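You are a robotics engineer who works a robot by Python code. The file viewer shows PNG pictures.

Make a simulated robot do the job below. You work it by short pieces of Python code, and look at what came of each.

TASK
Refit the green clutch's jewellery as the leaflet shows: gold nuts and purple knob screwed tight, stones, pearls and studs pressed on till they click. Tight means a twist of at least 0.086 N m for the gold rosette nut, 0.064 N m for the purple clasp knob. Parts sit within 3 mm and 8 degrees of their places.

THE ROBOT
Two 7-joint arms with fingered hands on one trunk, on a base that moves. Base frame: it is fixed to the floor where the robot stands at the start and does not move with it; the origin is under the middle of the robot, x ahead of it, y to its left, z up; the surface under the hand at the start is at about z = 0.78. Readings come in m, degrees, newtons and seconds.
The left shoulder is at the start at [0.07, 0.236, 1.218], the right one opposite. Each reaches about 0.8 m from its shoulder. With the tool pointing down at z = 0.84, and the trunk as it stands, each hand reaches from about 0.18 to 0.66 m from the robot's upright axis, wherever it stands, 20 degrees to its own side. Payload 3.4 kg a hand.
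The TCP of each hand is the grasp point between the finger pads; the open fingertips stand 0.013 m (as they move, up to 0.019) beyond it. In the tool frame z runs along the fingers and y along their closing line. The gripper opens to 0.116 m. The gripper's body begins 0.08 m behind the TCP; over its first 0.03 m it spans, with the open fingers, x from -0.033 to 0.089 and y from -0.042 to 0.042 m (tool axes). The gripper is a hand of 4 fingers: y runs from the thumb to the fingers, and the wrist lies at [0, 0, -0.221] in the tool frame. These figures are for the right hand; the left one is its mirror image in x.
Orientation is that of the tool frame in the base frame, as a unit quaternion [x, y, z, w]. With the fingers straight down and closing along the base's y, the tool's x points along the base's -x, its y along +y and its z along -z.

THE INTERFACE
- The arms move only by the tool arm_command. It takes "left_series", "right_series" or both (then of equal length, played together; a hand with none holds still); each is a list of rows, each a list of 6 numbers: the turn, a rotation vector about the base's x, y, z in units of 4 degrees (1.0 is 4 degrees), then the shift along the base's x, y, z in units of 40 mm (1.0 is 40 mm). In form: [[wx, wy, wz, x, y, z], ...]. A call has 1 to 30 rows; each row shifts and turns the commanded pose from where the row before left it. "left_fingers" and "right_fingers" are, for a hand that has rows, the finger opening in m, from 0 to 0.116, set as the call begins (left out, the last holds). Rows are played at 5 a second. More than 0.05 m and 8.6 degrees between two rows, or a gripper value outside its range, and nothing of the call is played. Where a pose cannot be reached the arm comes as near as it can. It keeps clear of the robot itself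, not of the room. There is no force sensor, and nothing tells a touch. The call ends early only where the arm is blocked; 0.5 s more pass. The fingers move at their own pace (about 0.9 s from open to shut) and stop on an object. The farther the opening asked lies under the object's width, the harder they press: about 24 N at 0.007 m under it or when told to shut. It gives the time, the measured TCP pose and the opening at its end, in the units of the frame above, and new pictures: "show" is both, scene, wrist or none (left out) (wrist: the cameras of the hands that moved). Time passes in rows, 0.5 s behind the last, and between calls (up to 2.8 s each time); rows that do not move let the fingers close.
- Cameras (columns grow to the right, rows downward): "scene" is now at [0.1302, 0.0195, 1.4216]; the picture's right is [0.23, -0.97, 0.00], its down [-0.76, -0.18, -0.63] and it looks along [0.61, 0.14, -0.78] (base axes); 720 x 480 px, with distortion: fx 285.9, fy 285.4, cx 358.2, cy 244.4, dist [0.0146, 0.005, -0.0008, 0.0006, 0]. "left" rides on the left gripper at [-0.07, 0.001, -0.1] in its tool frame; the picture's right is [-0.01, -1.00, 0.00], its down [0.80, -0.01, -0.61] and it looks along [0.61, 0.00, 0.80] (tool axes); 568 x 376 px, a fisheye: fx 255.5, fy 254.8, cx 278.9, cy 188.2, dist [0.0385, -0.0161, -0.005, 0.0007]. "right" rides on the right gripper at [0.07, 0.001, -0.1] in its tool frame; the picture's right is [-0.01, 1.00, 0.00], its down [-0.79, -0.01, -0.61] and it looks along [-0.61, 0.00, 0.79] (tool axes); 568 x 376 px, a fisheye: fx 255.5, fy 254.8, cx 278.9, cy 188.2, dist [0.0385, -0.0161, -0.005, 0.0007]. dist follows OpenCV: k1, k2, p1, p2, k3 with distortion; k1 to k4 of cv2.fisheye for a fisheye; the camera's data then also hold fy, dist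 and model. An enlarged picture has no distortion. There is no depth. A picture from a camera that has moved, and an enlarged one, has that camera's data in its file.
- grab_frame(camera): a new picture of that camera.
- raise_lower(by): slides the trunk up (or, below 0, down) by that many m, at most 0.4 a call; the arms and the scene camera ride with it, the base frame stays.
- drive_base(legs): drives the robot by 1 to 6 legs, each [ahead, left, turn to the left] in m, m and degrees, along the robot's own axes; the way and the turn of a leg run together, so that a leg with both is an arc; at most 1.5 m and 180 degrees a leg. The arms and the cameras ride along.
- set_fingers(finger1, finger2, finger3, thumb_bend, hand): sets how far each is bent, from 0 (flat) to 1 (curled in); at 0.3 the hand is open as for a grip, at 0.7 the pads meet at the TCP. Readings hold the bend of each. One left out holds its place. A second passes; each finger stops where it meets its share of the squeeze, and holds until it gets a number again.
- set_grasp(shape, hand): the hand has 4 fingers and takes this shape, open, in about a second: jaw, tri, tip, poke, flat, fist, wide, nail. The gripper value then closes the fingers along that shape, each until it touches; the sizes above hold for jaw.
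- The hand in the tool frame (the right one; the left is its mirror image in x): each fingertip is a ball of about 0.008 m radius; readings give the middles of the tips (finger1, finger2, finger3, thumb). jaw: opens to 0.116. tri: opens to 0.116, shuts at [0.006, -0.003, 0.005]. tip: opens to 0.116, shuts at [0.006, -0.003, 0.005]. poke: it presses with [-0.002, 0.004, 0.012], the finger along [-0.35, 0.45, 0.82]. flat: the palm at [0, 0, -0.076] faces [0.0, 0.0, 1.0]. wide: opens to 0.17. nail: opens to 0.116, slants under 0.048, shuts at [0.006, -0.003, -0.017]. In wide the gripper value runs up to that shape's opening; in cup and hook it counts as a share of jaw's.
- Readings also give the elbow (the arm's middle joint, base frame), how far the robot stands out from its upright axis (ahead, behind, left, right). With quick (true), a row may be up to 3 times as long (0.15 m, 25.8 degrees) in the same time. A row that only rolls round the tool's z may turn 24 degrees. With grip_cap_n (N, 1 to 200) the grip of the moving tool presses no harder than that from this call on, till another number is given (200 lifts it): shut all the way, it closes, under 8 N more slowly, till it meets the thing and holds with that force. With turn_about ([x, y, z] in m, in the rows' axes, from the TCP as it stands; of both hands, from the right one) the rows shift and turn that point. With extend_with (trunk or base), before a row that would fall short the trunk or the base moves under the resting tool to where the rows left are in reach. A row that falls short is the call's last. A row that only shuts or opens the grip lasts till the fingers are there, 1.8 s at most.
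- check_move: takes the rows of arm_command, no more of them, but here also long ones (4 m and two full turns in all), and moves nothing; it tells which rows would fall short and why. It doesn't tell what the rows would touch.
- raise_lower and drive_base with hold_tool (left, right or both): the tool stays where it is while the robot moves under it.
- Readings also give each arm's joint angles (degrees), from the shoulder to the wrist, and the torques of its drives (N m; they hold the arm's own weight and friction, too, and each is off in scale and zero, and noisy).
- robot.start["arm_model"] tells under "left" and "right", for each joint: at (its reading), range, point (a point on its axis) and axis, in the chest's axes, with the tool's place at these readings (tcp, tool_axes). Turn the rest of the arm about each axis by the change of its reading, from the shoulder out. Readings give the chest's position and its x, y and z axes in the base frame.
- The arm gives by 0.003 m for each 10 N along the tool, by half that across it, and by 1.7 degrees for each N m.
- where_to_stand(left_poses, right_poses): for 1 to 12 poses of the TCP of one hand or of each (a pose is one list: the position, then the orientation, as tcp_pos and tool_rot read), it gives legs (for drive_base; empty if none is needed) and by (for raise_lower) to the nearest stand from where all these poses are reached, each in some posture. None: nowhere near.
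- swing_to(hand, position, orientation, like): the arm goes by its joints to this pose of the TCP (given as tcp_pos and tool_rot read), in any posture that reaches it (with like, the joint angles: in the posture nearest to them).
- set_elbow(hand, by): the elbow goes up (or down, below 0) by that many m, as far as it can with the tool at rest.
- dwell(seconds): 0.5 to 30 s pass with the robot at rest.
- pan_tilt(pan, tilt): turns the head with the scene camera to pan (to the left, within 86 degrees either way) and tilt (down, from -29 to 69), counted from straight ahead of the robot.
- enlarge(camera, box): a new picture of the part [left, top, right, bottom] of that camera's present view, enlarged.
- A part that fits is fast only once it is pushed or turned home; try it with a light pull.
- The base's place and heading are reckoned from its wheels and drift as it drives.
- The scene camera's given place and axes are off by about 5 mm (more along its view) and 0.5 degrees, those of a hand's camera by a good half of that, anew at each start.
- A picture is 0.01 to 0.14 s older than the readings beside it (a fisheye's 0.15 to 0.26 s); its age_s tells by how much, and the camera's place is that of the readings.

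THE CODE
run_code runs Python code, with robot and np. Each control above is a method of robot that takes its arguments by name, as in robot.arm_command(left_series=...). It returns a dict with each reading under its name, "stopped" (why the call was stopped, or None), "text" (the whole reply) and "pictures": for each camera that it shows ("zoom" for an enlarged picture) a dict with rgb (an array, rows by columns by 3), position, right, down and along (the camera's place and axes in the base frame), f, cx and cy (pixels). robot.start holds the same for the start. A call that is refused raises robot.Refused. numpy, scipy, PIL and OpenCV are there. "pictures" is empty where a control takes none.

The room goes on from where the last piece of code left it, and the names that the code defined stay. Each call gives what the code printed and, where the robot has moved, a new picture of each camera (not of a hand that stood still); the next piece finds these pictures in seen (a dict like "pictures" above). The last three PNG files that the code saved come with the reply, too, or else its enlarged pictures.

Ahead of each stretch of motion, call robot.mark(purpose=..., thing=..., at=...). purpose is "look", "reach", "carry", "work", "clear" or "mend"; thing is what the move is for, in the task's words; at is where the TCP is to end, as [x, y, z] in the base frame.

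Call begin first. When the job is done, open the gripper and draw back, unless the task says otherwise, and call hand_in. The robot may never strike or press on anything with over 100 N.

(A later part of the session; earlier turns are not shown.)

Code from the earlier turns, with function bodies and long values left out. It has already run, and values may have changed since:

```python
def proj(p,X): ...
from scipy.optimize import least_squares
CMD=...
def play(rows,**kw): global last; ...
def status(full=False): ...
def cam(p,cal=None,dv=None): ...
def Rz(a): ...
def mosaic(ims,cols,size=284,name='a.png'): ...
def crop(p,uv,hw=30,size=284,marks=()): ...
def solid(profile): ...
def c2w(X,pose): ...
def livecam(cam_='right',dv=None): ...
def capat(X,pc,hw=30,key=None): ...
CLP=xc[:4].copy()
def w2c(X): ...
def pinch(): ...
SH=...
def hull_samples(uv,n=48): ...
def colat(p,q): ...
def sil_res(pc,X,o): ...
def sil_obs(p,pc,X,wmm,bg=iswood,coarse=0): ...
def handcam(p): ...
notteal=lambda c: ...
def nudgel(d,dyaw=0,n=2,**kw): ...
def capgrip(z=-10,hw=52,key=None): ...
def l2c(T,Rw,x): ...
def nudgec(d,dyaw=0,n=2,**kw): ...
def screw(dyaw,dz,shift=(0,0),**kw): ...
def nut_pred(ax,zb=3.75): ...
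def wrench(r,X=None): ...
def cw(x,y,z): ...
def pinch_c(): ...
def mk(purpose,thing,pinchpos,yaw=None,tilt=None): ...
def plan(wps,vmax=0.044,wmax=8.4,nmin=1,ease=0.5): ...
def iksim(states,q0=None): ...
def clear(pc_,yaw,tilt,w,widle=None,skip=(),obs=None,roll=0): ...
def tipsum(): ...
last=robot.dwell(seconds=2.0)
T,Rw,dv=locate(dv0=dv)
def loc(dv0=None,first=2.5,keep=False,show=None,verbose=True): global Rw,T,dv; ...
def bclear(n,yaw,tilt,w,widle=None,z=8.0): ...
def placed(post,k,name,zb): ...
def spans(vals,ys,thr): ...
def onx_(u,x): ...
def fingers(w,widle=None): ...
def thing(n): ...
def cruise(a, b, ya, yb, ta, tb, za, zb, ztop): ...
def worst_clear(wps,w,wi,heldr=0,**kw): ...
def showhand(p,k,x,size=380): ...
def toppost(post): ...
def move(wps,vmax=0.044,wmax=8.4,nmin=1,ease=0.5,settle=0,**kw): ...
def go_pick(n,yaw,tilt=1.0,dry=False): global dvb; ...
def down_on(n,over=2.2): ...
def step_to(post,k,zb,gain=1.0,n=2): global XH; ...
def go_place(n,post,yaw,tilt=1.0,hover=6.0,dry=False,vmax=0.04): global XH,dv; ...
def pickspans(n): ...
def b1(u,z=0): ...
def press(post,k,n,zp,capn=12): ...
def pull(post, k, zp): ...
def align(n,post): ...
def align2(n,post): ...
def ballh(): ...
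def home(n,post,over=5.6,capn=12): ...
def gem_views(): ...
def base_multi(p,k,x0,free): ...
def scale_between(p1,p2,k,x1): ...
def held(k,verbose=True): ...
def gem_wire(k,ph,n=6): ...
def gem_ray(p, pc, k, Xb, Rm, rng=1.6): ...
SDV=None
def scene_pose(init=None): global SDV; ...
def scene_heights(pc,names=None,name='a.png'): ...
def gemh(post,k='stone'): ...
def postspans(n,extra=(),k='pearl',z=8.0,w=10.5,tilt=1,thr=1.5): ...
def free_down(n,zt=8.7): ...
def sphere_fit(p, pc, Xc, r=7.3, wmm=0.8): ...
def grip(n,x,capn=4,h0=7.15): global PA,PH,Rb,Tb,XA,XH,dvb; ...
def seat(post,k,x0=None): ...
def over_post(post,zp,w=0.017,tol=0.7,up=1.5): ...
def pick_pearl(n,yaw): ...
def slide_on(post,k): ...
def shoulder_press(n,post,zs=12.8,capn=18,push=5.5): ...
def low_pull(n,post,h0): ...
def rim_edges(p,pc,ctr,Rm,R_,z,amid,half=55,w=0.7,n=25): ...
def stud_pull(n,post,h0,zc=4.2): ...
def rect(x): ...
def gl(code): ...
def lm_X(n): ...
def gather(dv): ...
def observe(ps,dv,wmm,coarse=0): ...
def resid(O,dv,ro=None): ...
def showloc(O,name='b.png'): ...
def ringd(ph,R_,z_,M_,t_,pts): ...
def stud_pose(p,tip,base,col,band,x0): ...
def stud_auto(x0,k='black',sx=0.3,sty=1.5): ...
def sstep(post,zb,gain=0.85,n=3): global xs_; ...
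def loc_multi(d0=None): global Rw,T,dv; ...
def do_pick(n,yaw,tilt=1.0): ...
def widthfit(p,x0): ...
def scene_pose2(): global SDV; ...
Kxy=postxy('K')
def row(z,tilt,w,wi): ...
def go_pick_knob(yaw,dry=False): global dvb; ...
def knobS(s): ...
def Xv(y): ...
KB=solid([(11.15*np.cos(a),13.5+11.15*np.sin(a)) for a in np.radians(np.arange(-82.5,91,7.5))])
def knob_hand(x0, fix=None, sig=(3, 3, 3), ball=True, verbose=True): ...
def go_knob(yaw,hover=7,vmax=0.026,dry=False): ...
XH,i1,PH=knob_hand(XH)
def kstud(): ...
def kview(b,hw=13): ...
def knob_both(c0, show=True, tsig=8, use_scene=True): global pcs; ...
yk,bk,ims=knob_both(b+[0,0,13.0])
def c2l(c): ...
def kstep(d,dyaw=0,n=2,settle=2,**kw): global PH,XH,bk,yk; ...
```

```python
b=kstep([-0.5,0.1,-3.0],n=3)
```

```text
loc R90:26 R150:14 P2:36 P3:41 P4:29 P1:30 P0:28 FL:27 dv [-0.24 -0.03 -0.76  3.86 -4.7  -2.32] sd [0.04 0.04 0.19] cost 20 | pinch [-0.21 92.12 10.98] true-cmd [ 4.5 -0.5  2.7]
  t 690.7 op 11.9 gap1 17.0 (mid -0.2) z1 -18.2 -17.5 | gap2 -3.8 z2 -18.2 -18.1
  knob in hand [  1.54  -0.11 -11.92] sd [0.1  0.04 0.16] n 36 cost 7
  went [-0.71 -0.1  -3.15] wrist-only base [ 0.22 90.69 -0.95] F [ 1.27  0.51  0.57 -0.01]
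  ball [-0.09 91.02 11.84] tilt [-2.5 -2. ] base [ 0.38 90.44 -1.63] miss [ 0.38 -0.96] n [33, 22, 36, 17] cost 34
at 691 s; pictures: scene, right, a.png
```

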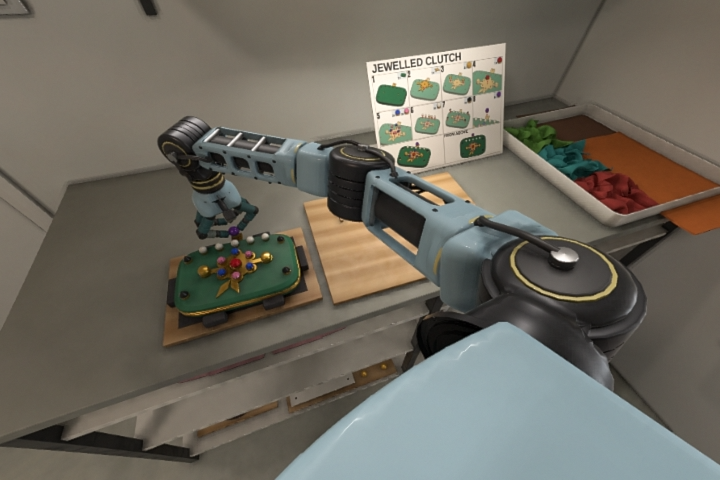

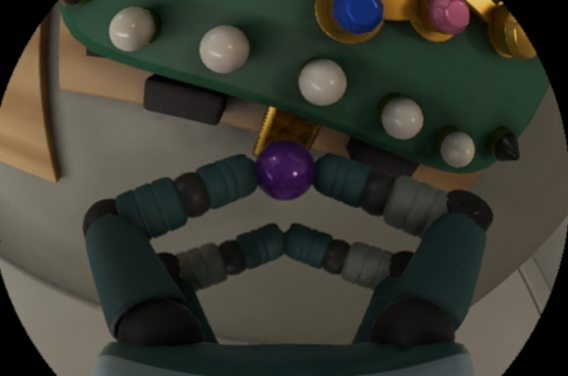

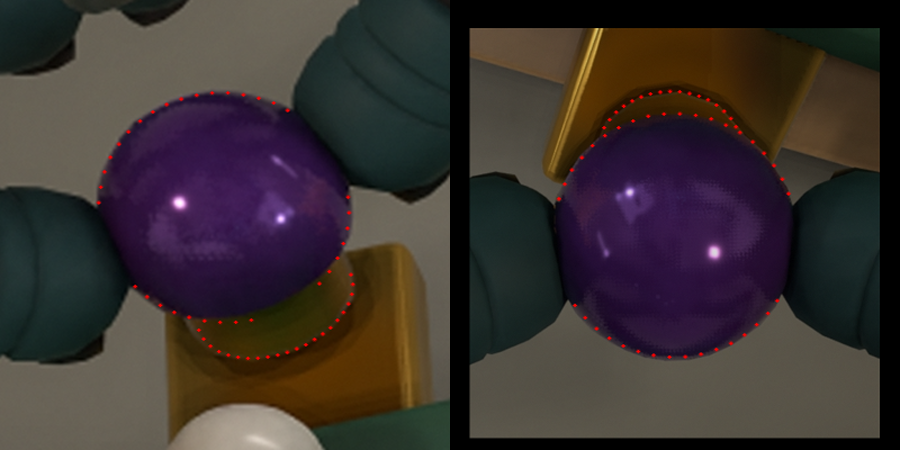

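```python
mk('work',thing('knob'),cw(*Kxy,8),-13,1.0)
def axis_shift(y0,y1,xk):
    # shift of the pinch (clutch frame) that keeps a point xk mm ahead of it in place
    return (Rz(y0+180-CLP[3])-Rz(y1+180-CLP[3]))@np.r_[xk,0,0]
sh=axis_shift(22,-13,1.4)
kk_=np.array([0,0.5,0])
nudgec([0,0.4,-2.6],n=2,settle=0)
b=kstep(sh+[0,0,-0.6],dyaw=-35,n=5); status()
```

```text
loc R30:15 R90:25 P2:35 P3:26 P4:25 P1:26 P0:30 FR:28 dv [-0.4   0.16 -0.1   2.98 -3.88 -2.01] sd [0.05 0.04 0.19] cost 19 | pinch [ 0.34 92.46  8.2 ] true-cmd [ 4.4 -0.2  3.2]
  t 693.0 op 12.1 gap1 17.0 (mid -0.2) z1 -18.2 -17.5 | gap2 -3.8 z2 -18.2 -18.1
  knob in hand [  2.67   0.01 -10.57] sd [0.1  0.04 0.16] n 36 cost 8
  went [ 0.56  0.35 -2.77] wrist-only base [-0.21 89.84 -2.36] F [-2.52  0.94 -4.42 -0.09]
  ball [-0.15 90.36 10.34] tilt [ 0.1 -0.4] base [-0.04 90.37 -3.16] miss [-0.04 -1.03] n [34, 22, 35, 13] cost 32
t 693.0 stop None tcp [0.7087 0.4591 0.8231] yaw -13.0 err mm [-0.1  2.   4.1] deg [ 0.11 -0.05  0.26] open 0.0121
  q [75.0, 20.7, -71.0, 52.3, -110.4, 91.4, 162.2] tau [13.26, -0.57, 3.53, 2.45, 0.53, 0.05, 0.03]
at 693 s; pictures: scene, right, a.png
```

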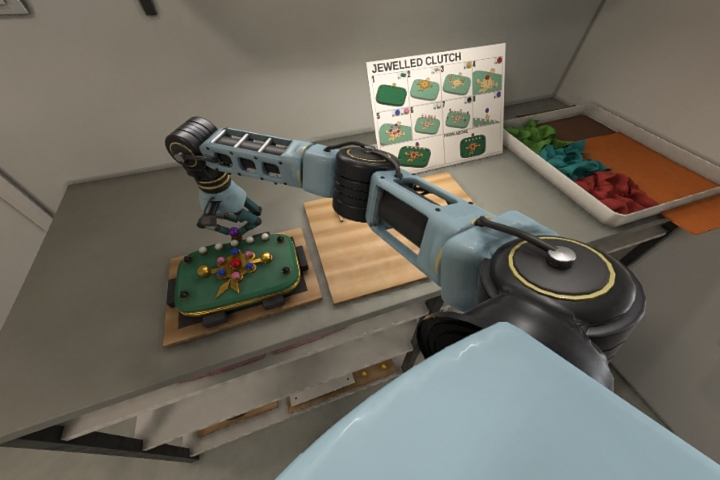

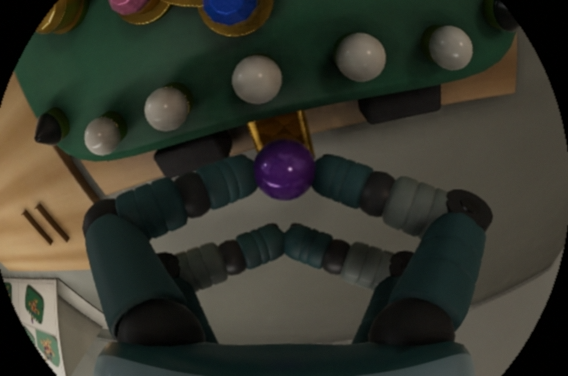

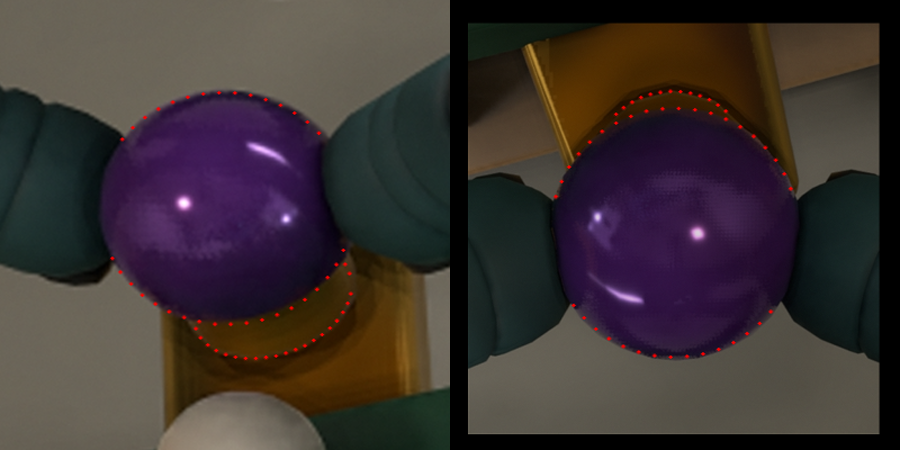

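```python
for zc,dz,w,wi in[(7.2,12.5,12,-3),(7.2,11,14,-3),(7.2,15.5,20,20),(10,15.5,20,20)]:
    v=row(zc+dz,12,w,wi);print(zc,dz,v.min(0))
pK=cw(*Kxy,25.5)+np.array([-.0045,-0.001,-.002])
wps=[(pinch()+[0,0,0.012],-5,2),(pK,25,7),(pK,70,12),(pK,314,12)]
st,rows=plan(wps,ease=0.2);q_=iksim(st);print(len(st),q_[::4].round(0),q_[-1].round(1))
print([clear(w2c(s_[:3])[0]+[0,4.5,2.5],s_[3],s_[4],28,28,skip=['K']) for s_ in st[:12]])
print([round(clear(w2c(s_[:3])[0]+[0,4.5,2],s_[3],s_[4],28,28,skip=['K'])[0][0],1) for s_ in st])
```

```text
7.2 12.5 [4.4 3.4]
7.2 11 [2.6 2. ]
7.2 15.5 [4.8 6.9]
10 15.5 [7.2 9.6]
43 [[  75.   21.  -71.   53. -110.   91.  157.    0.]
 [  76.   24.  -73.   60. -111.   89.  135.    0.]
 [  75.   28.  -74.   67. -109.   83.  109.    0.]
 [  75.   29.  -73.   67. -103.   82.   76.    0.]
 [  75.   27.  -73.   62.  -97.   85.   40.    0.]
 [  77.   24.  -74.   55.  -94.   91.    4.    0.]
 [  79.   20.  -76.   49.  -94.   97.  -30.    0.]
 [  81.   17.  -80.   45.  -96.  100.  -63.    0.]
 [  82.   17.  -83.   47.  -99.  100.  -93.    0.]
 [  83.   18.  -86.   52. -102.   97. -120.    0.]
 [  84.   21.  -89.   57. -104.   93. -144.    0.]] [  84.3   22.4  -89.2   60.  -104.8   91.1 -155.4    0. ]
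[[(18.8, 'P3'), (52.8, 'P4')], [(22.6, 'P3'), (59.1, 'P3')], [(21.9, 'P1'), (57.7, 'P0')], [(19.8, 'P1'), (51.4, 'P0')], [(17.6, 'P1'), (44.9, 'P0')], [(15.4, 'P1'), (38.7, 'P0')], [(13.7, 'P1'), (33.2, 'P0')], [(12.8, 'P1'), (28.8, 'P0')], [(12.7, 'P1'), (26.0, 'P0')], [(10.7, 'P2'), (25.0, 'P0')], [(8.7, 'P2'), (24.9, 'P1')], [(7.1, 'P2'), (20.9, 'P1')]]
[18.6, 22.4, 21.7, 19.5, 17.3, 15.0, 13.3, 12.4, 12.3, 10.4, 8.4, 6.7, 5.6, 5.1, 5.3, 6.2, 7.8, 9.8, 11.5, 11.8, 13.2, 15.2, 17.8, 20.4, 23.0, 22.1, 19.4, 16.8, 14.5, 12.9, 12.2, 10.4, 8.4, 6.8, 5.7, 5.1, 5.2, 5.8, 6.9, 8.3, 10.0, 11.9, 11.5]
at 693 s; pictures: none, as the robot has not moved
```

```python
mk('work',thing('knob'),cw(*Kxy,23),324,12)
play([[0]*6]*1,right_fingers=0.026)
wps=[(pinch()+[0,0,0.012],-5,2),(pK,25,7),(pK,70,12),(pK,324,12)]
move(wps,ease=0.2,settle=2);status();tipsum()
def knob_scene(z0,show=True):
    # height of the knob's base, with its ball taken to be on the stud's axis
    pz=capat(cw(*Kxy,z0+10),cam(livecam('scene'),None,SDV),hw=13);q=cam(pz,None,SDV);y=np.array([0.,z0]);v=w2c(q['position'])[0][:2]-Kxy;e=np.r_[-v[1],v[0]]/np.linalg.norm(v)
    X=lambda y:c2w(KB+np.r_[Kxy+e*y[0],y[1]]*1e-3,CLP)
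    for w in(2,1.2,0.6,0.4):
        o=sil_obs(pz,q,X(y),w,bg=notteal);c=colat(pz,o['e']-o['nn']*max(2.5,0.9*o['k']));co=colat(pz,o['e']+o['nn']*max(3,0.5*o['k']));o['w']=o['w']*(c[:,2]>c[:,1]*1.15)*(c[:,0]>c[:,1])*~(co[:,2]>co[:,1]*1.25)
        s=least_squares(lambda z:sil_res(q,X(z),o),y,loss='soft_l1');y=s.x
    uv=hull_samples(proj(q,X(y)))[0];print('  head camera: base %.2f side %.2f n %d'%(y[1],y[0],o['w'].sum()));return y[1],crop(pz,uv.mean(0)+[0,15],170,400,marks=uv[o['w']>0])
pcs=scene_pose2();zk,i1=knob_scene(-3.4)
x,i0,_=knob_hand(np.array([0,0,-29.]));mosaic([i0,i1],2,400)
```

```text
t 704.8 stop None tcp [0.7067 0.4494 0.8457] yaw 324.0 err mm [-0.   1.9  4.3] deg [-0.41 -0.18  0.24] open 0.0261
  q [85.5, 23.2, -90.4, 61.7, -104.4, 89.5, -164.6] tau [15.95, 0.01, 5.53, -0.01, -0.08, 0.07, -0.03]
  t 704.8 op 26.1 gap1 26.7 (mid 0.5) z1 -17.8 -18.3 | gap2 25.2 z2 -16.7 -17.4
scene R30:17 R90:13 R150:13 R210:20 R270:12 R330:25 P2:12 SL:38 SR:36 [-0.17 -0.32 -0.62  0.12  0.8   5.55] cost 12
  head camera: base -4.07 side -0.07 n 39
  knob in hand [  1.78  -0.61 -27.96] sd [0.11 0.03 0.14] n 48 cost 7
at 705 s; pictures: scene, right, a.png
```

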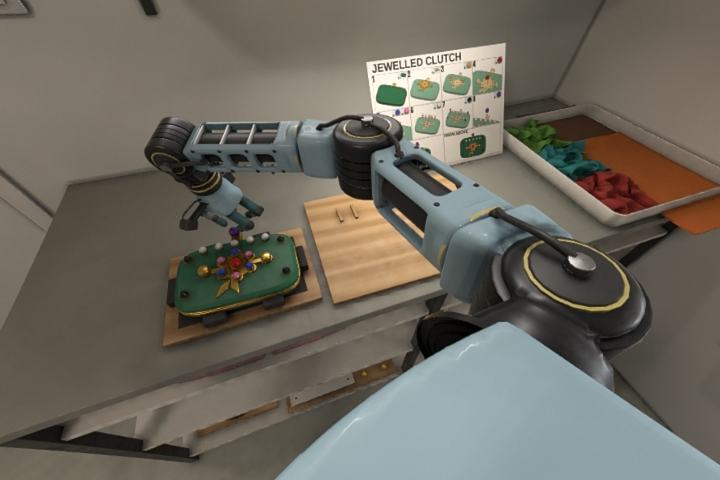

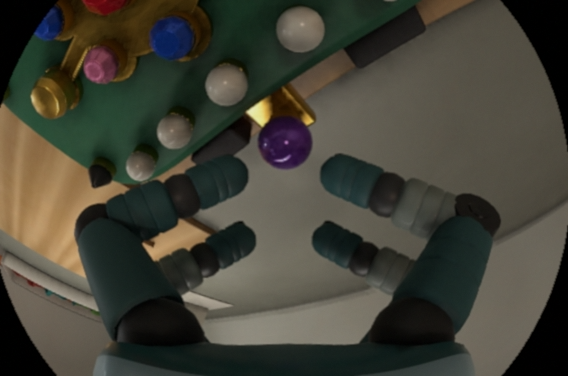

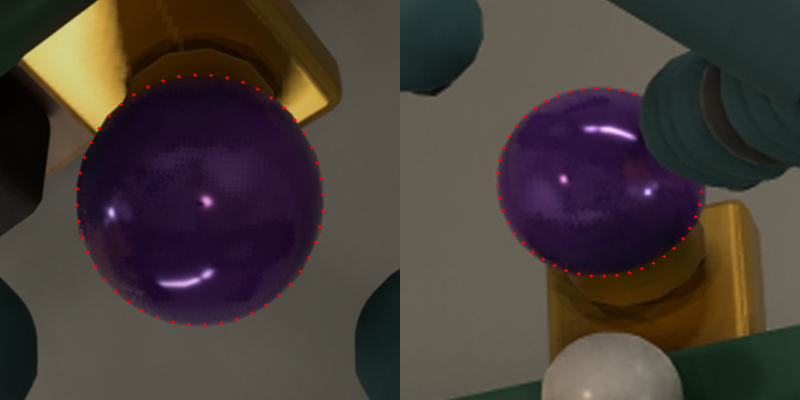

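```python
loc_multi();print('K in hand by the landmarks',nut_pred(Kxy,zk).round(2))
nudgel([1.3,-0.2,-2.8],n=2,settle=3,right_fingers=0.0,grip_cap_n=4);tipsum()
TRK=[]
def klook(x0):
    x,im,_=knob_hand(x0,sig=(3,3,1.5));F=wrench(last);tipsum();print('  yaw %.0f F'%CMD['yaw'],F.round(2),'cmd',w2c(pinch())[0].round(1),'axis from pinch (clutch)',(Rz(CMD['yaw']+180-CLP[3])@x).round(1))
    TRK.append((CMD['yaw'],w2c(pinch())[0],x.copy()));return x,im
x,i0=klook(np.array([0.3,-0.3,-25.]));mosaic([i0],1,450)
```

```text
loc R30:13 R90:21 R330:12 P2:31 P3:24 P4:24 P1:36 R90:2 R30:2 FR:27 SR:28 dv [-0.47  0.02 -0.69  2.23 -3.25 -2.88] sd [0.02 0.06 0.12] cost 24 | pinch [ 0.5  91.17 25.71] true-cmd [4.3 0.5 2.2]
K in hand by the landmarks [  0.35  -0.89 -29.77]
  t 706.4 op 4.4 gap1 6.0 (mid -0.3) z1 -18.2 -17.1 | gap2 -2.3 z2 -18.1 -17.7
  knob in hand [ -0.51   0.79 -26.65] sd [0.14 0.03 0.18] n 32 cost 4
  t 706.4 op 4.4 gap1 6.0 (mid -0.3) z1 -18.2 -17.1 | gap2 -2.3 z2 -18.1 -17.7
  yaw 324 F [ 1.16  0.76 -2.65  0.02] cmd [-0.  86.  20.7] axis from pinch (clutch) [  0.9  -0.1 -26.7]
at 706 s; pictures: scene, right, a.png
```

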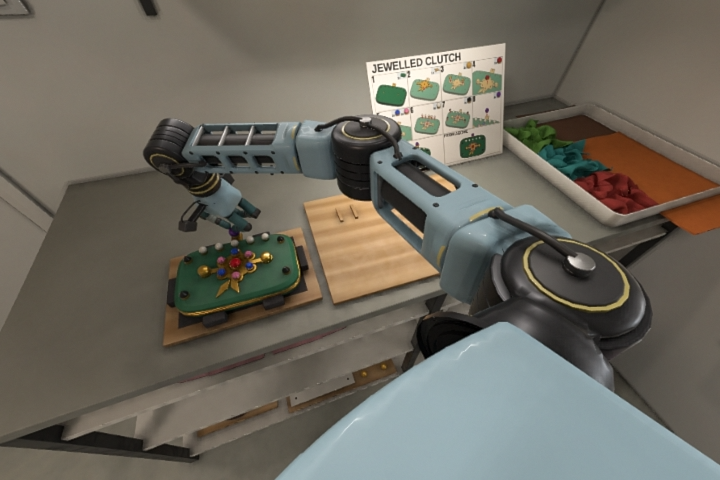

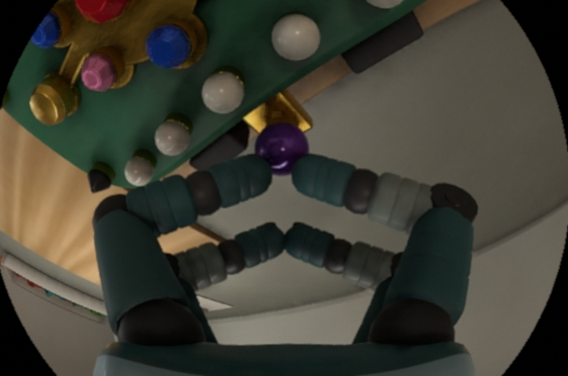

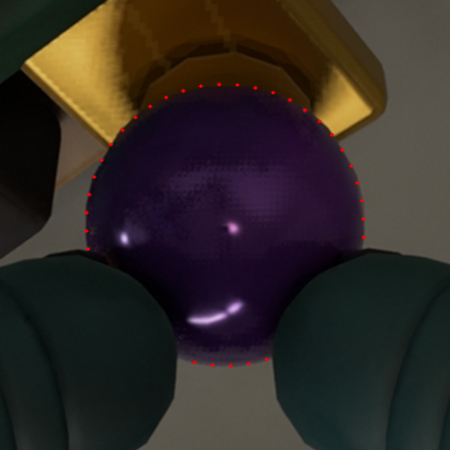

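```python
loc(first=1.8);xt=nut_pred(Kxy,zk);print(xt.round(2))
for R_ in(11.25,11.35,11.45):
    KB=solid([(R_*np.cos(a),13.5+R_*np.sin(a)) for a in np.radians(np.arange(-82.5,91,7.5))]);print(R_,end='');knob_hand(xt,sig=(3,3,3))
```

```text
loc R30:13 R90:20 R330:12 P2:30 P3:22 P4:20 P1:29 R90:2 R30:2 FR:26 SR:29 dv [-0.42  0.1  -0.81  3.1  -2.73 -2.32] sd [0.03 0.07 0.12] cost 20 | pinch [-2.03 90.19 24.34] true-cmd [4.2 2.1 3.6]
[ -2.02   0.53 -28.44]
11.25  knob in hand [ -1.22   0.8  -27.53] sd [0.15 0.03 0.19] n 32 cost 4
11.35  knob in hand [ -1.78   0.8  -28.2 ] sd [0.15 0.04 0.2 ] n 32 cost 4
11.45  knob in hand [ -2.4    0.79 -28.94] sd [0.15 0.04 0.19] n 32 cost 4
at 706 s; pictures: 4018_zoom.png, 4020_zoom.png, 4022_zoom.png
```

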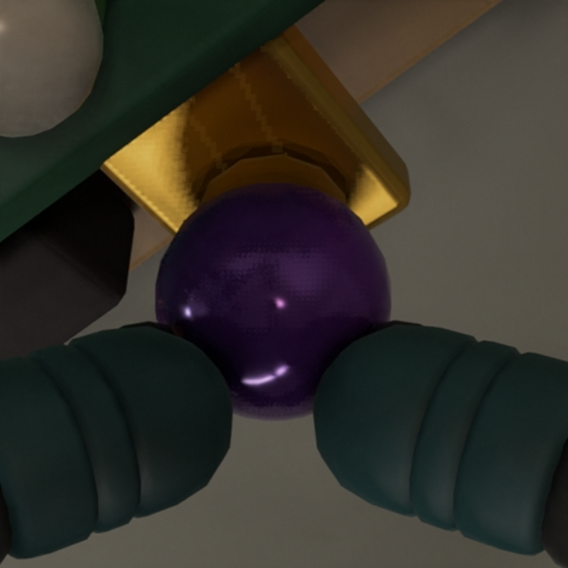

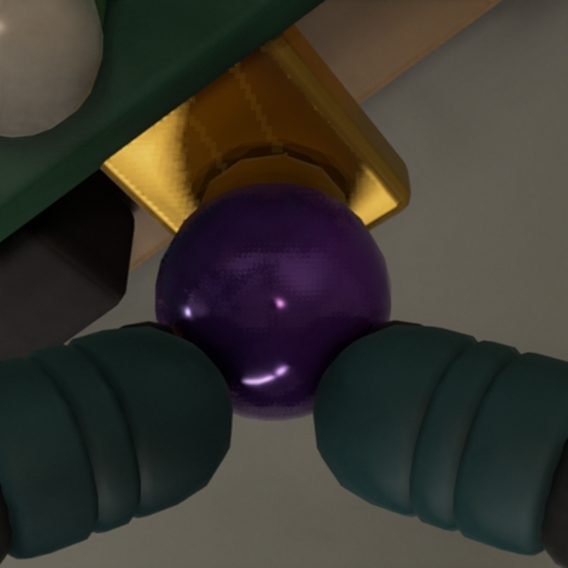

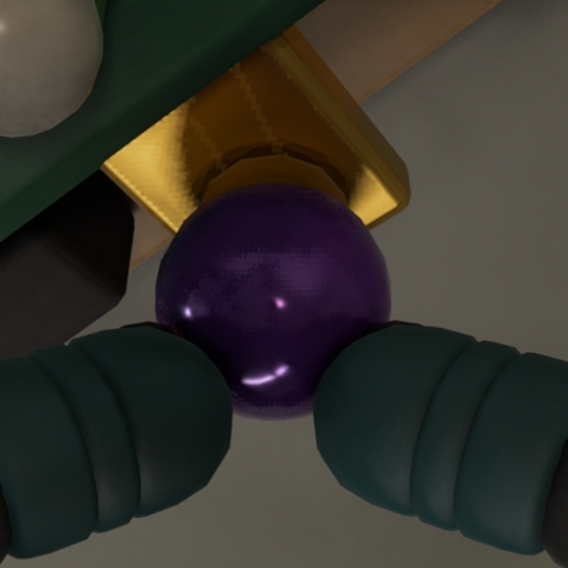

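```python
KB=solid([(11.38*np.cos(a),13.5+11.38*np.sin(a)) for a in np.radians(np.arange(-82.5,91,7.5))]);KS=knobS([7.45,11.38,11.38,13.5]);SH['knob']=[7.45,5,11.38,13.5]
nudgel([-1.3,0.6,-3.5],n=2,settle=1,right_fingers=0.018)
play([[0]*6]*2,right_fingers=0.0,grip_cap_n=4)
TRK=[];x,i0=klook(np.array([0.,0,-24.]))
assert abs(x[0])<2.2 and x[2]<-21.5
screw(-75,0,settle=1);x,i1=klook(x);mosaic([i0,i1],2,450)
```

```text
knob in hand [  0.52  -0.82 -23.94] sd [0.13 0.03 0.16] n 35 cost 5
  t 708.8 op 6.6 gap1 12.0 (mid 1.1) z1 -17.3 -17.2 | gap2 -3.2 z2 -18.2 -18.2
  yaw 324 F [ 0.31  0.41  0.36 -0.03] cmd [ 1.2 86.6 17.2] axis from pinch (clutch) [ -1.    0.1 -23.9]
  knob in hand [ -0.08   0.11 -24.47] sd [0.16 0.04 0.22] n 31 cost 7
  t 711.3 op 7.0 gap1 10.5 (mid -0.2) z1 -18.1 -18.0 | gap2 -3.2 z2 -18.2 -18.2
  yaw 249 F [ 3.04 -0.96 -3.33 -0.02] cmd [ 1.2 86.6 17.2] axis from pinch (clutch) [  0.   -0.1 -24.5]
at 711 s; pictures: scene, right, a.png
```

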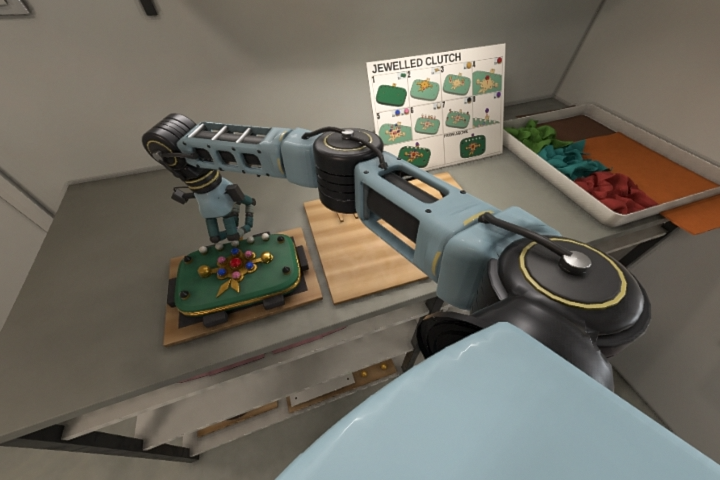

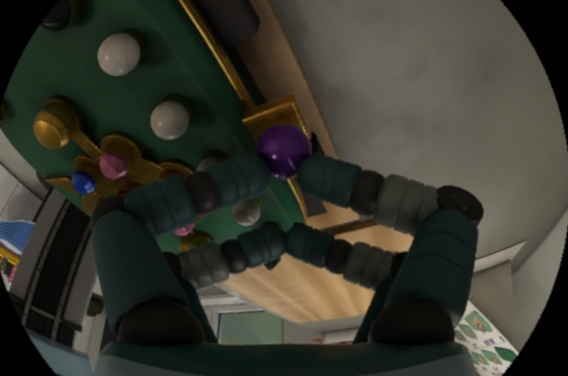

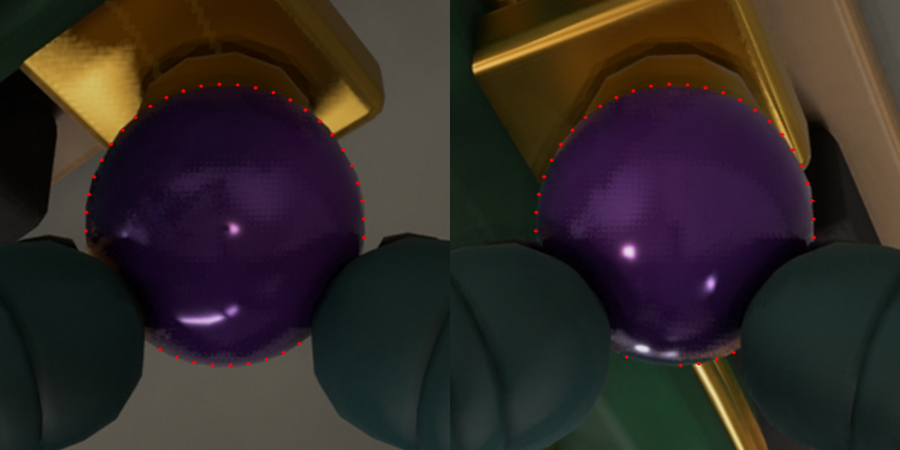

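```python
screw(-120,0,settle=1);x,i1=klook(x);ims=[i1]
assert abs(x[0])<3 and abs(x[1])<3.5 and x[2]>-28
st,rows=plan([(pinch(),-10,12)],ease=0.25);q_=iksim(st);print(q_[-4:].round(1))
yend=min(s_[3] for s_,qq_ in zip(st,q_) if qq_[6]<167);print(yend)
e_=Rz(CMD['yaw']+180-CLP[3])@x
screw(yend-CMD['yaw'],0,shift=tuple(0.5*e_[:2]),settle=1);x,i2=klook(x);mosaic(ims+[i2],2,450);status()
```

```text
knob in hand [ -0.44  -0.24 -23.76] sd [0.14 0.04 0.17] n 32 cost 4
  t 715.0 op 7.1 gap1 9.4 (mid 0.3) z1 -18.1 -18.2 | gap2 -3.2 z2 -18.2 -18.2
  yaw 129 F [-1.5  -3.35 -3.7  -0.15] cmd [ 1.2 86.6 17.2] axis from pinch (clutch) [ -0.2  -0.5 -23.8]
[[  72.7   26.4  -71.5   67.7 -118.7   87.6  149.9    0. ]
 [  72.7   25.8  -71.3   67.1 -119.6   88.9  156.4    0. ]
 [  72.7   25.1  -71.1   66.4 -120.3   90.2  162.4    0. ]
 [  72.7   24.5  -70.9   65.6 -120.9   91.4  167.8    0. ]]
-4.234509403703157
  knob in hand [ -1.24  -0.91 -25.51] sd [0.14 0.04 0.17] n 33 cost 7
  t 719.1 op 5.5 gap1 10.8 (mid 0.6) z1 -17.6 -16.8 | gap2 -3.2 z2 -18.2 -18.2
  yaw -4 F [ 2.05 -1.11 -0.16 -0.1 ] cmd [ 1.1 86.4 17.2] axis from pinch (clutch) [ -0.8   1.3 -25.5]
t 719.1 stop None tcp [0.711  0.4622 0.8416] yaw -4.2 err mm [0.6 3.5 6.5] deg [-0.29 -0.39  0.29] open 0.0055
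  q [73.7, 25.2, -71.7, 67.2, -119.9, 90.8, 162.8] tau [15.54, 0.63, 5.26, 1.22, -0.64, 0.03, 0.02]
at 719 s; pictures: scene, right, a.png
```

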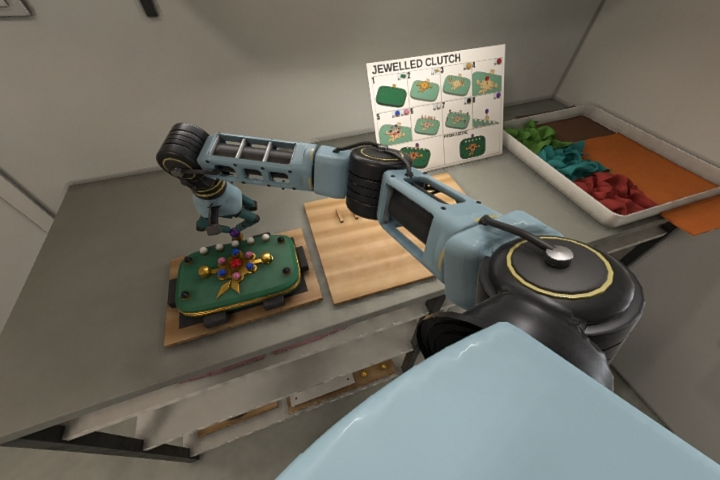

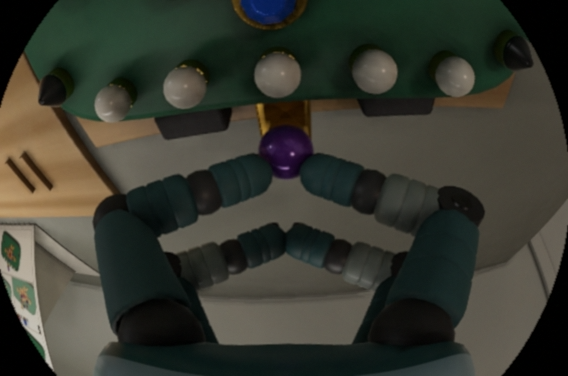

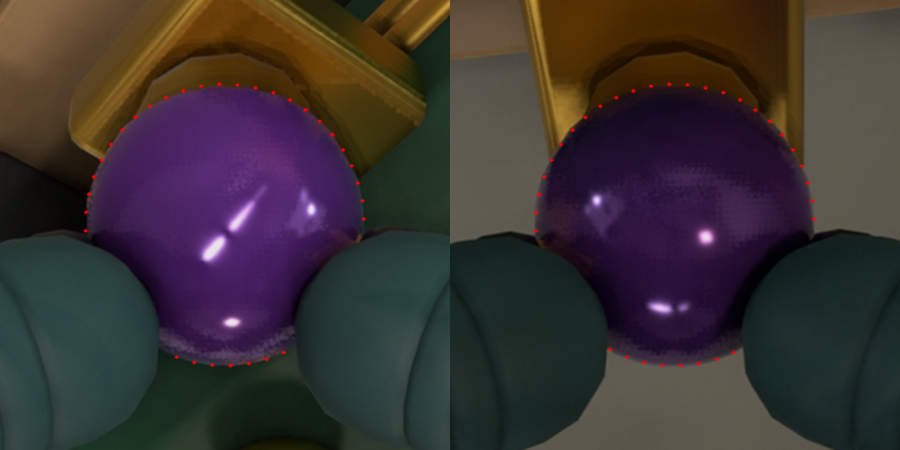

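```python
PK0=cw(1.0,86.4,17.2)
def kback(dz=0.0,yaw=325):
    p=pinch();play([[0]*6]*1,right_fingers=0.020)
    move([(p+[0,0,0.003],CMD['yaw']+25,12),(PK0+[0,0,0.003+dz*1e-3],yaw-25,12),(PK0+[0,0,dz*1e-3],yaw,12)],ease=0.2,settle=1)
    global pcs
    pcs=scene_pose2();return knob_scene(zk)
zk,i1=kback(-0.3)
x,i0=klook(np.array([0.,0,-24.5]));mosaic([i0,i1],2,450)
```

```text
scene R30:17 R90:13 R150:13 R210:20 R270:11 R330:24 P2:12 SL:36 SR:36 [-0.17 -0.29 -0.54  0.31  0.33  6.  ] cost 14
  head camera: base -4.97 side 0.05 n 37
  knob in hand [ -0.67  -1.15 -24.32] sd [0.12 0.03 0.14] n 45 cost 7
  t 729.8 op 20.6 gap1 20.9 (mid 0.3) z1 -17.8 -17.4 | gap2 20.4 z2 -17.6 -17.3
  yaw 325 F [-0.21  0.27 -0.34  0.09] cmd [ 1.  86.4 16.9] axis from pinch (clutch) [ -0.5   1.2 -24.3]
at 730 s; pictures: scene, right, a.png
```

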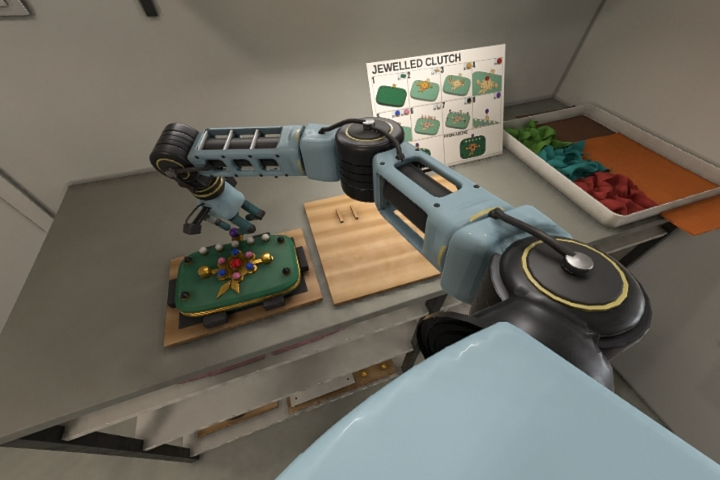

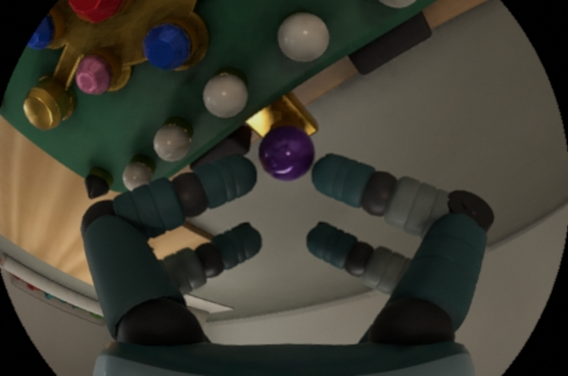

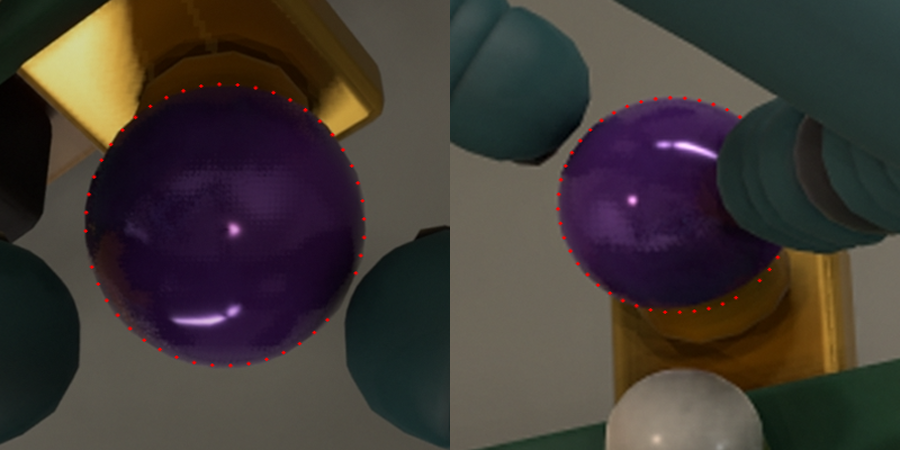

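```python
def kstroke(segs,cap=4,dz=-0.6):
    global x
    play([[0]*6]*2,right_fingers=0.0,grip_cap_n=cap);x,im=klook(x);ims=[im]
    for d in segs:
        screw(d,dz*abs(d)/330);x,im=klook(x);ims.append(im)
        assert abs(x[0])<3 and abs(x[1])<3.5 and x[2]>-29 and not last['stopped']
    mosaic([i[20:160,100:300] for i in ims],len(ims),300) if 0 else mosaic(ims,len(ims),400)
kstroke([-160,-170])
```

```text
knob in hand [ -0.41  -1.27 -23.95] sd [0.13 0.03 0.16] n 36 cost 6
  t 731.3 op 6.9 gap1 12.1 (mid 1.1) z1 -18.0 -17.3 | gap2 -2.9 z2 -18.4 -17.8
  yaw 325 F [-0.4  -0.02 -0.02 -0.03] cmd [ 1.  86.4 16.9] axis from pinch (clutch) [ -0.8   1.1 -24. ]
  knob in hand [ -0.14  -0.65 -24.94] sd [0.14 0.04 0.17] n 33 cost 5
  t 736.3 op 6.3 gap1 9.8 (mid 0.7) z1 -18.2 -18.0 | gap2 -2.9 z2 -18.4 -17.8
  yaw 165 F [ 0.46 -2.05 -2.28 -0.05] cmd [ 1.  86.4 16.6] axis from pinch (clutch) [  0.6  -0.3 -24.9]
  knob in hand [ -0.47  -0.64 -25.68] sd [0.14 0.04 0.18] n 33 cost 5
  t 741.4 op 6.2 gap1 9.8 (mid 0.7) z1 -18.2 -18.0 | gap2 -2.9 z2 -18.4 -17.8
  yaw -5 F [-0.96  2.18 -1.03  0.04] cmd [ 1.  86.4 16.3] axis from pinch (clutch) [ -0.6   0.5 -25.7]
at 741 s; pictures: scene, right, a.png
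```

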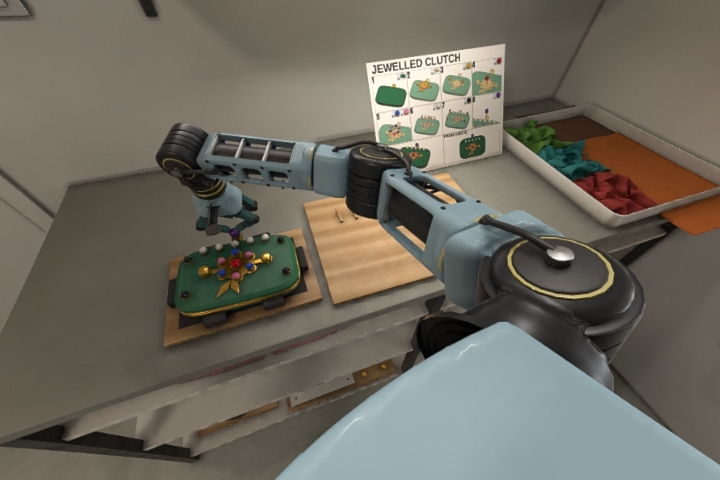

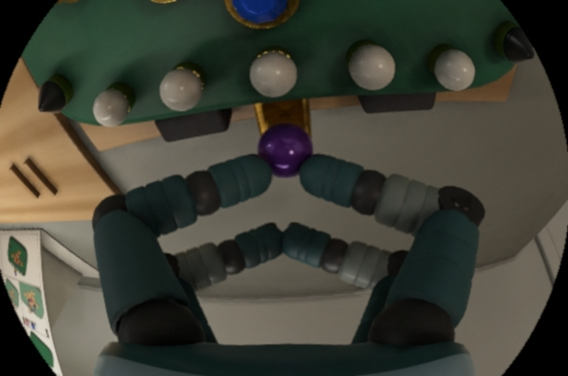

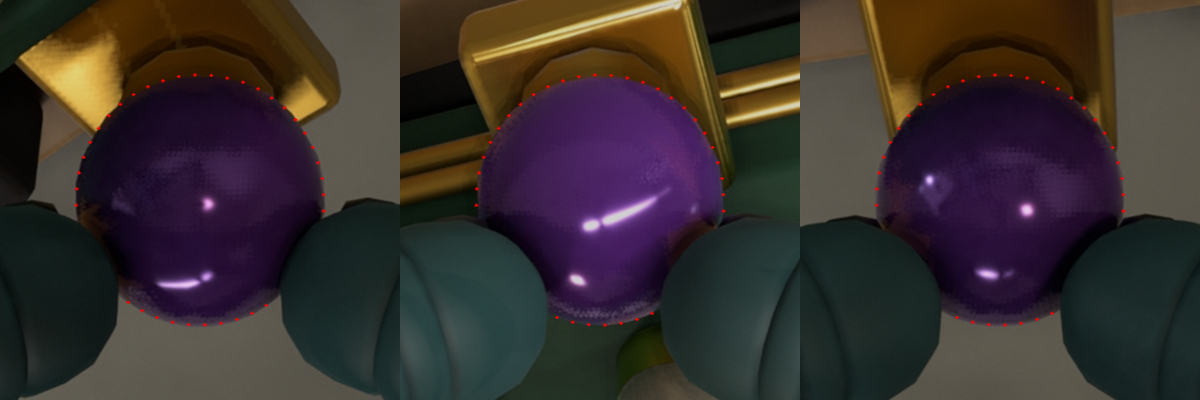

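```python
def kphase(x,show=True):
    p=capgrip(z=x[2]-2,hw=30);ph=handcam(p);kk=p['f']/np.linalg.norm(ph['position']-x*1e-3)*1e-3;best=[]
    a=np.linspace(-48,48,65)
    def rim(y):
        r=y[3]*np.cos(np.radians(15))/np.cos(np.radians((a-y[2])%30-15));return proj(ph,(np.c_[r*np.cos(np.radians(a)),r*np.sin(np.radians(a)),0*a]+[x[0]+y[0],x[1]+y[1],x[2]])*1e-3)
    colat(p,np.zeros((1,2)));uv=rim([0,0,0,7.6]);c=proj(ph,x*1e-3)[0];nn=(uv-c)/np.linalg.norm(uv-c,axis=1)[:,None];ee=0.15*kk
    from scipy.ndimage import gaussian_filter as gf_
    def score(y):
        u=rim(y);d=np.log(colat(p,u-nn*ee)+10)-np.log(colat(p,u+nn*ee)+10);return np.minimum(np.abs(d[:,:2].mean(1)),0.35).mean()
    for ph0 in np.arange(-15,15,1.5):
        best.append(max((score([dx,dy,ph0,7.6]),ph0,dx,dy) for dx in np.arange(-0.8,0.81,0.1) for dy in(-0.3,0,0.3)))
    b=max(best);from scipy.optimize import minimize
    r=minimize(lambda y:-score([y[0],y[1],y[2]*10,7.6]),[b[2],b[3],b[1]/10],method='Nelder-Mead',options=dict(xatol=1e-3,fatol=1e-5,initial_simplex=np.array([b[2],b[3],b[1]/10])+np.r_[np.zeros((1,3)),np.eye(3)*0.08]));y=[r.x[0],r.x[1],r.x[2]*10,7.6]
    wp=(CMD['yaw']+y[2])%30;print('  collar phase in hand %.1f world %.1f'%(y[2],wp),'off',np.round(y[:2],2),'score %.2f'%-r.fun)
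    q=dict(p,rgb=np.clip((p['rgb']/255.)**0.7*330,0,255).astype(np.uint8));return y[2],crop(q,rim(y).mean(0)+[0,20],150,400,marks=rim(y)[::4])
phs,i0=kphase(x)
loc_multi();print('base by wrist',l2c(T,Rw,x).round(2))
pcs=scene_pose2();z_,i1=knob_scene(-5.5);mosaic([i0,i1],2,450)
```

```text
collar phase in hand -7.2 world 17.8 off [ 0.2  -0.04] score 0.35
loc R90:24 P2:32 P3:24 P4:16 P1:30 P0:22 FR:29 dv [-0.42  0.19 -0.43  3.94 -3.08 -1.88] sd [0.03 0.04 0.32] cost 16 | pinch [ 0.43 90.62 20.2 ] true-cmd [4.2 0.6 3.9]
base by wrist [ 0.05 91.16 -5.48]
scene R30:17 R90:13 R150:13 R210:20 R270:12 R330:25 P2:12 P1:12 SL:37 SR:37 [-0.19 -0.28 -0.55  0.31  0.73  6.04] cost 15
  head camera: base -5.35 side 0.09 n 33
at 741 s; pictures: a.png
```

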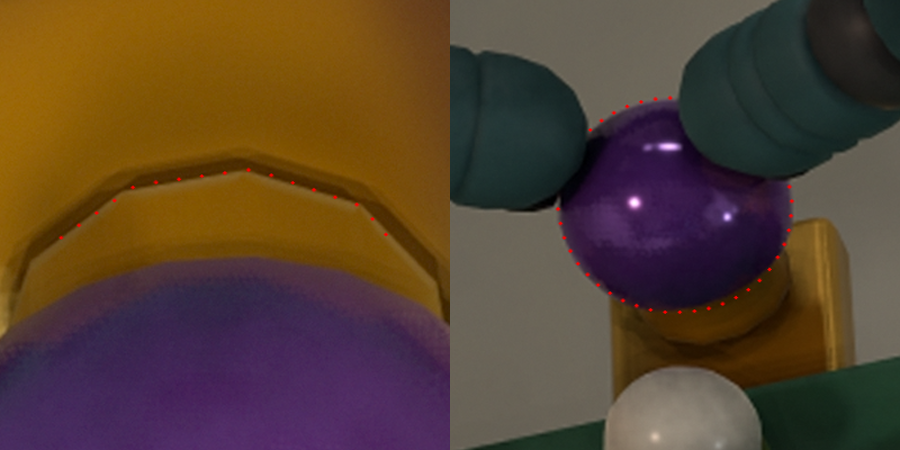

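```python
zk=-5.4
zk,i1=kback(-0.9,yaw=300)
play([[0]*6]*2,right_fingers=0.0,grip_cap_n=5);x,im=klook(np.array([0,-0.8,-24.5]));p0,i0=kphase(x);ims=[i0]
assert abs(x[0])<2.5
screw(-104,-0.2,settle=1);x,im=klook(x);p1,i1=kphase(x);ims.append(i1)
mosaic(ims,len(ims),400)
```

```text
scene R30:17 R90:13 R150:13 R210:20 R270:11 R330:25 P2:12 P3:12 P1:12 SL:38 SR:37 [-0.15 -0.29 -0.54  0.34  0.25  5.85] cost 17
  head camera: base -5.64 side 0.10 n 14
  knob in hand [  0.14  -0.38 -25.6 ] sd [0.14 0.04 0.17] n 34 cost 6
  t 754.6 op 6.0 gap1 10.2 (mid 0.5) z1 -16.7 -17.5 | gap2 -2.8 z2 -17.2 -18.3
  yaw 300 F [ 0.47  0.24 -0.32 -0.03] cmd [ 1.  86.4 16.3] axis from pinch (clutch) [ -0.3   0.3 -25.6]
  collar phase in hand -11.0 world 19.0 off [ 0.18 -0.2 ] score 0.34
  knob in hand [  0.     0.24 -25.72] sd [0.14 0.03 0.18] n 34 cost 7
  t 758.0 op 6.1 gap1 7.3 (mid -0.1) z1 -19.0 -18.6 | gap2 -2.6 z2 -19.0 -18.3
  yaw 196 F [-1.73 -2.41 -3.14 -0.04] cmd [ 1.  86.4 16.1] axis from pinch (clutch) [ -0.2  -0.1 -25.7]
  collar phase in hand -15.8 world 0.2 off [0.08 0.05] score 0.34
at 758 s; pictures: scene, right, a.png
```

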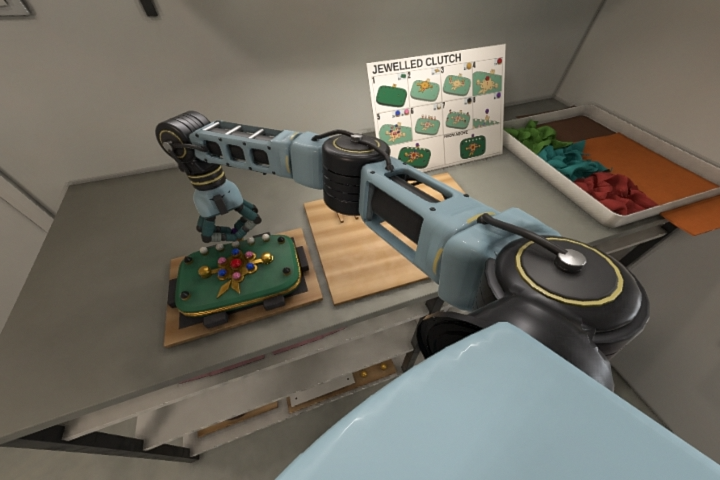

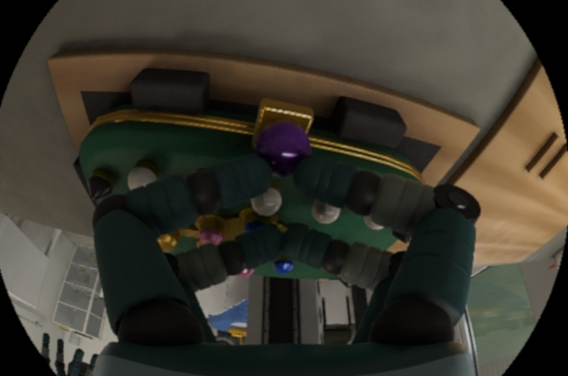

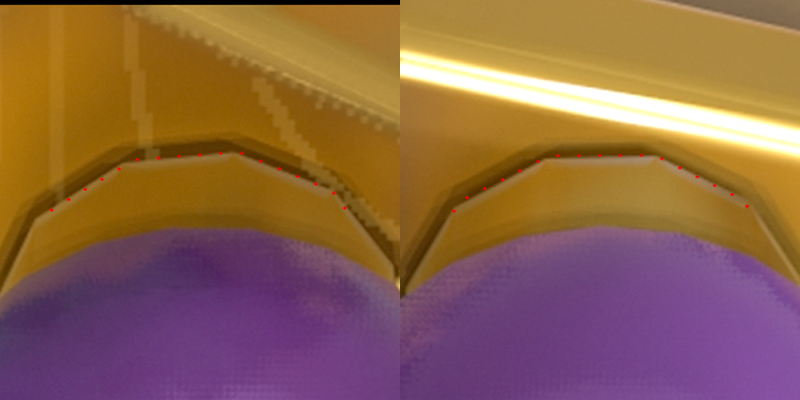

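```python
ims=[]
for d in(-74,-44,-44):
    screw(d,-0.15,settle=1);x,im=klook(x);p1,i1=kphase(x);ims.append(i1)
    assert abs(x[0])<3
mosaic(ims,len(ims),400)
```

```text
knob in hand [ -1.1   -0.26 -26.33] sd [0.15 0.04 0.19] n 32 cost 5
  t 760.8 op 5.4 gap1 5.7 (mid -0.0) z1 -17.9 -17.7 | gap2 -2.6 z2 -19.0 -18.3
  yaw 122 F [-2.08  0.68 -5.53 -0.02] cmd [ 1.  86.4 15.9] axis from pinch (clutch) [ -0.8  -0.8 -26.3]
  collar phase in hand -13.8 world 18.2 off [ 0.05 -0.24] score 0.35
  knob in hand [ -1.6   -0.12 -27.21] sd [0.16 0.04 0.21] n 32 cost 7
  t 762.8 op 5.5 gap1 6.8 (mid -0.6) z1 -17.9 -17.4 | gap2 -2.6 z2 -19.0 -18.3
  yaw 78 F [-0.99  2.51 -4.14  0.02] cmd [ 1.  86.4 15.8] axis from pinch (clutch) [ -1.6   0.2 -27.2]
  collar phase in hand -14.4 world 3.6 off [ 0.08 -0.04] score 0.34
  knob in hand [ -1.72  -0.28 -27.27] sd [0.16 0.04 0.21] n 32 cost 7
  t 764.6 op 5.4 gap1 5.4 (mid 0.1) z1 -17.9 -18.3 | gap2 -2.6 z2 -19.0 -18.3
  yaw 34 F [ 2.96  0.28 -6.06  0.01] cmd [ 1.  86.4 15.6] axis from pinch (clutch) [ -1.2   1.3 -27.3]
  collar phase in hand -14.4 world 19.6 off [ 0.23 -0.14] score 0.35
at 765 s; pictures: scene, right, a.png
```

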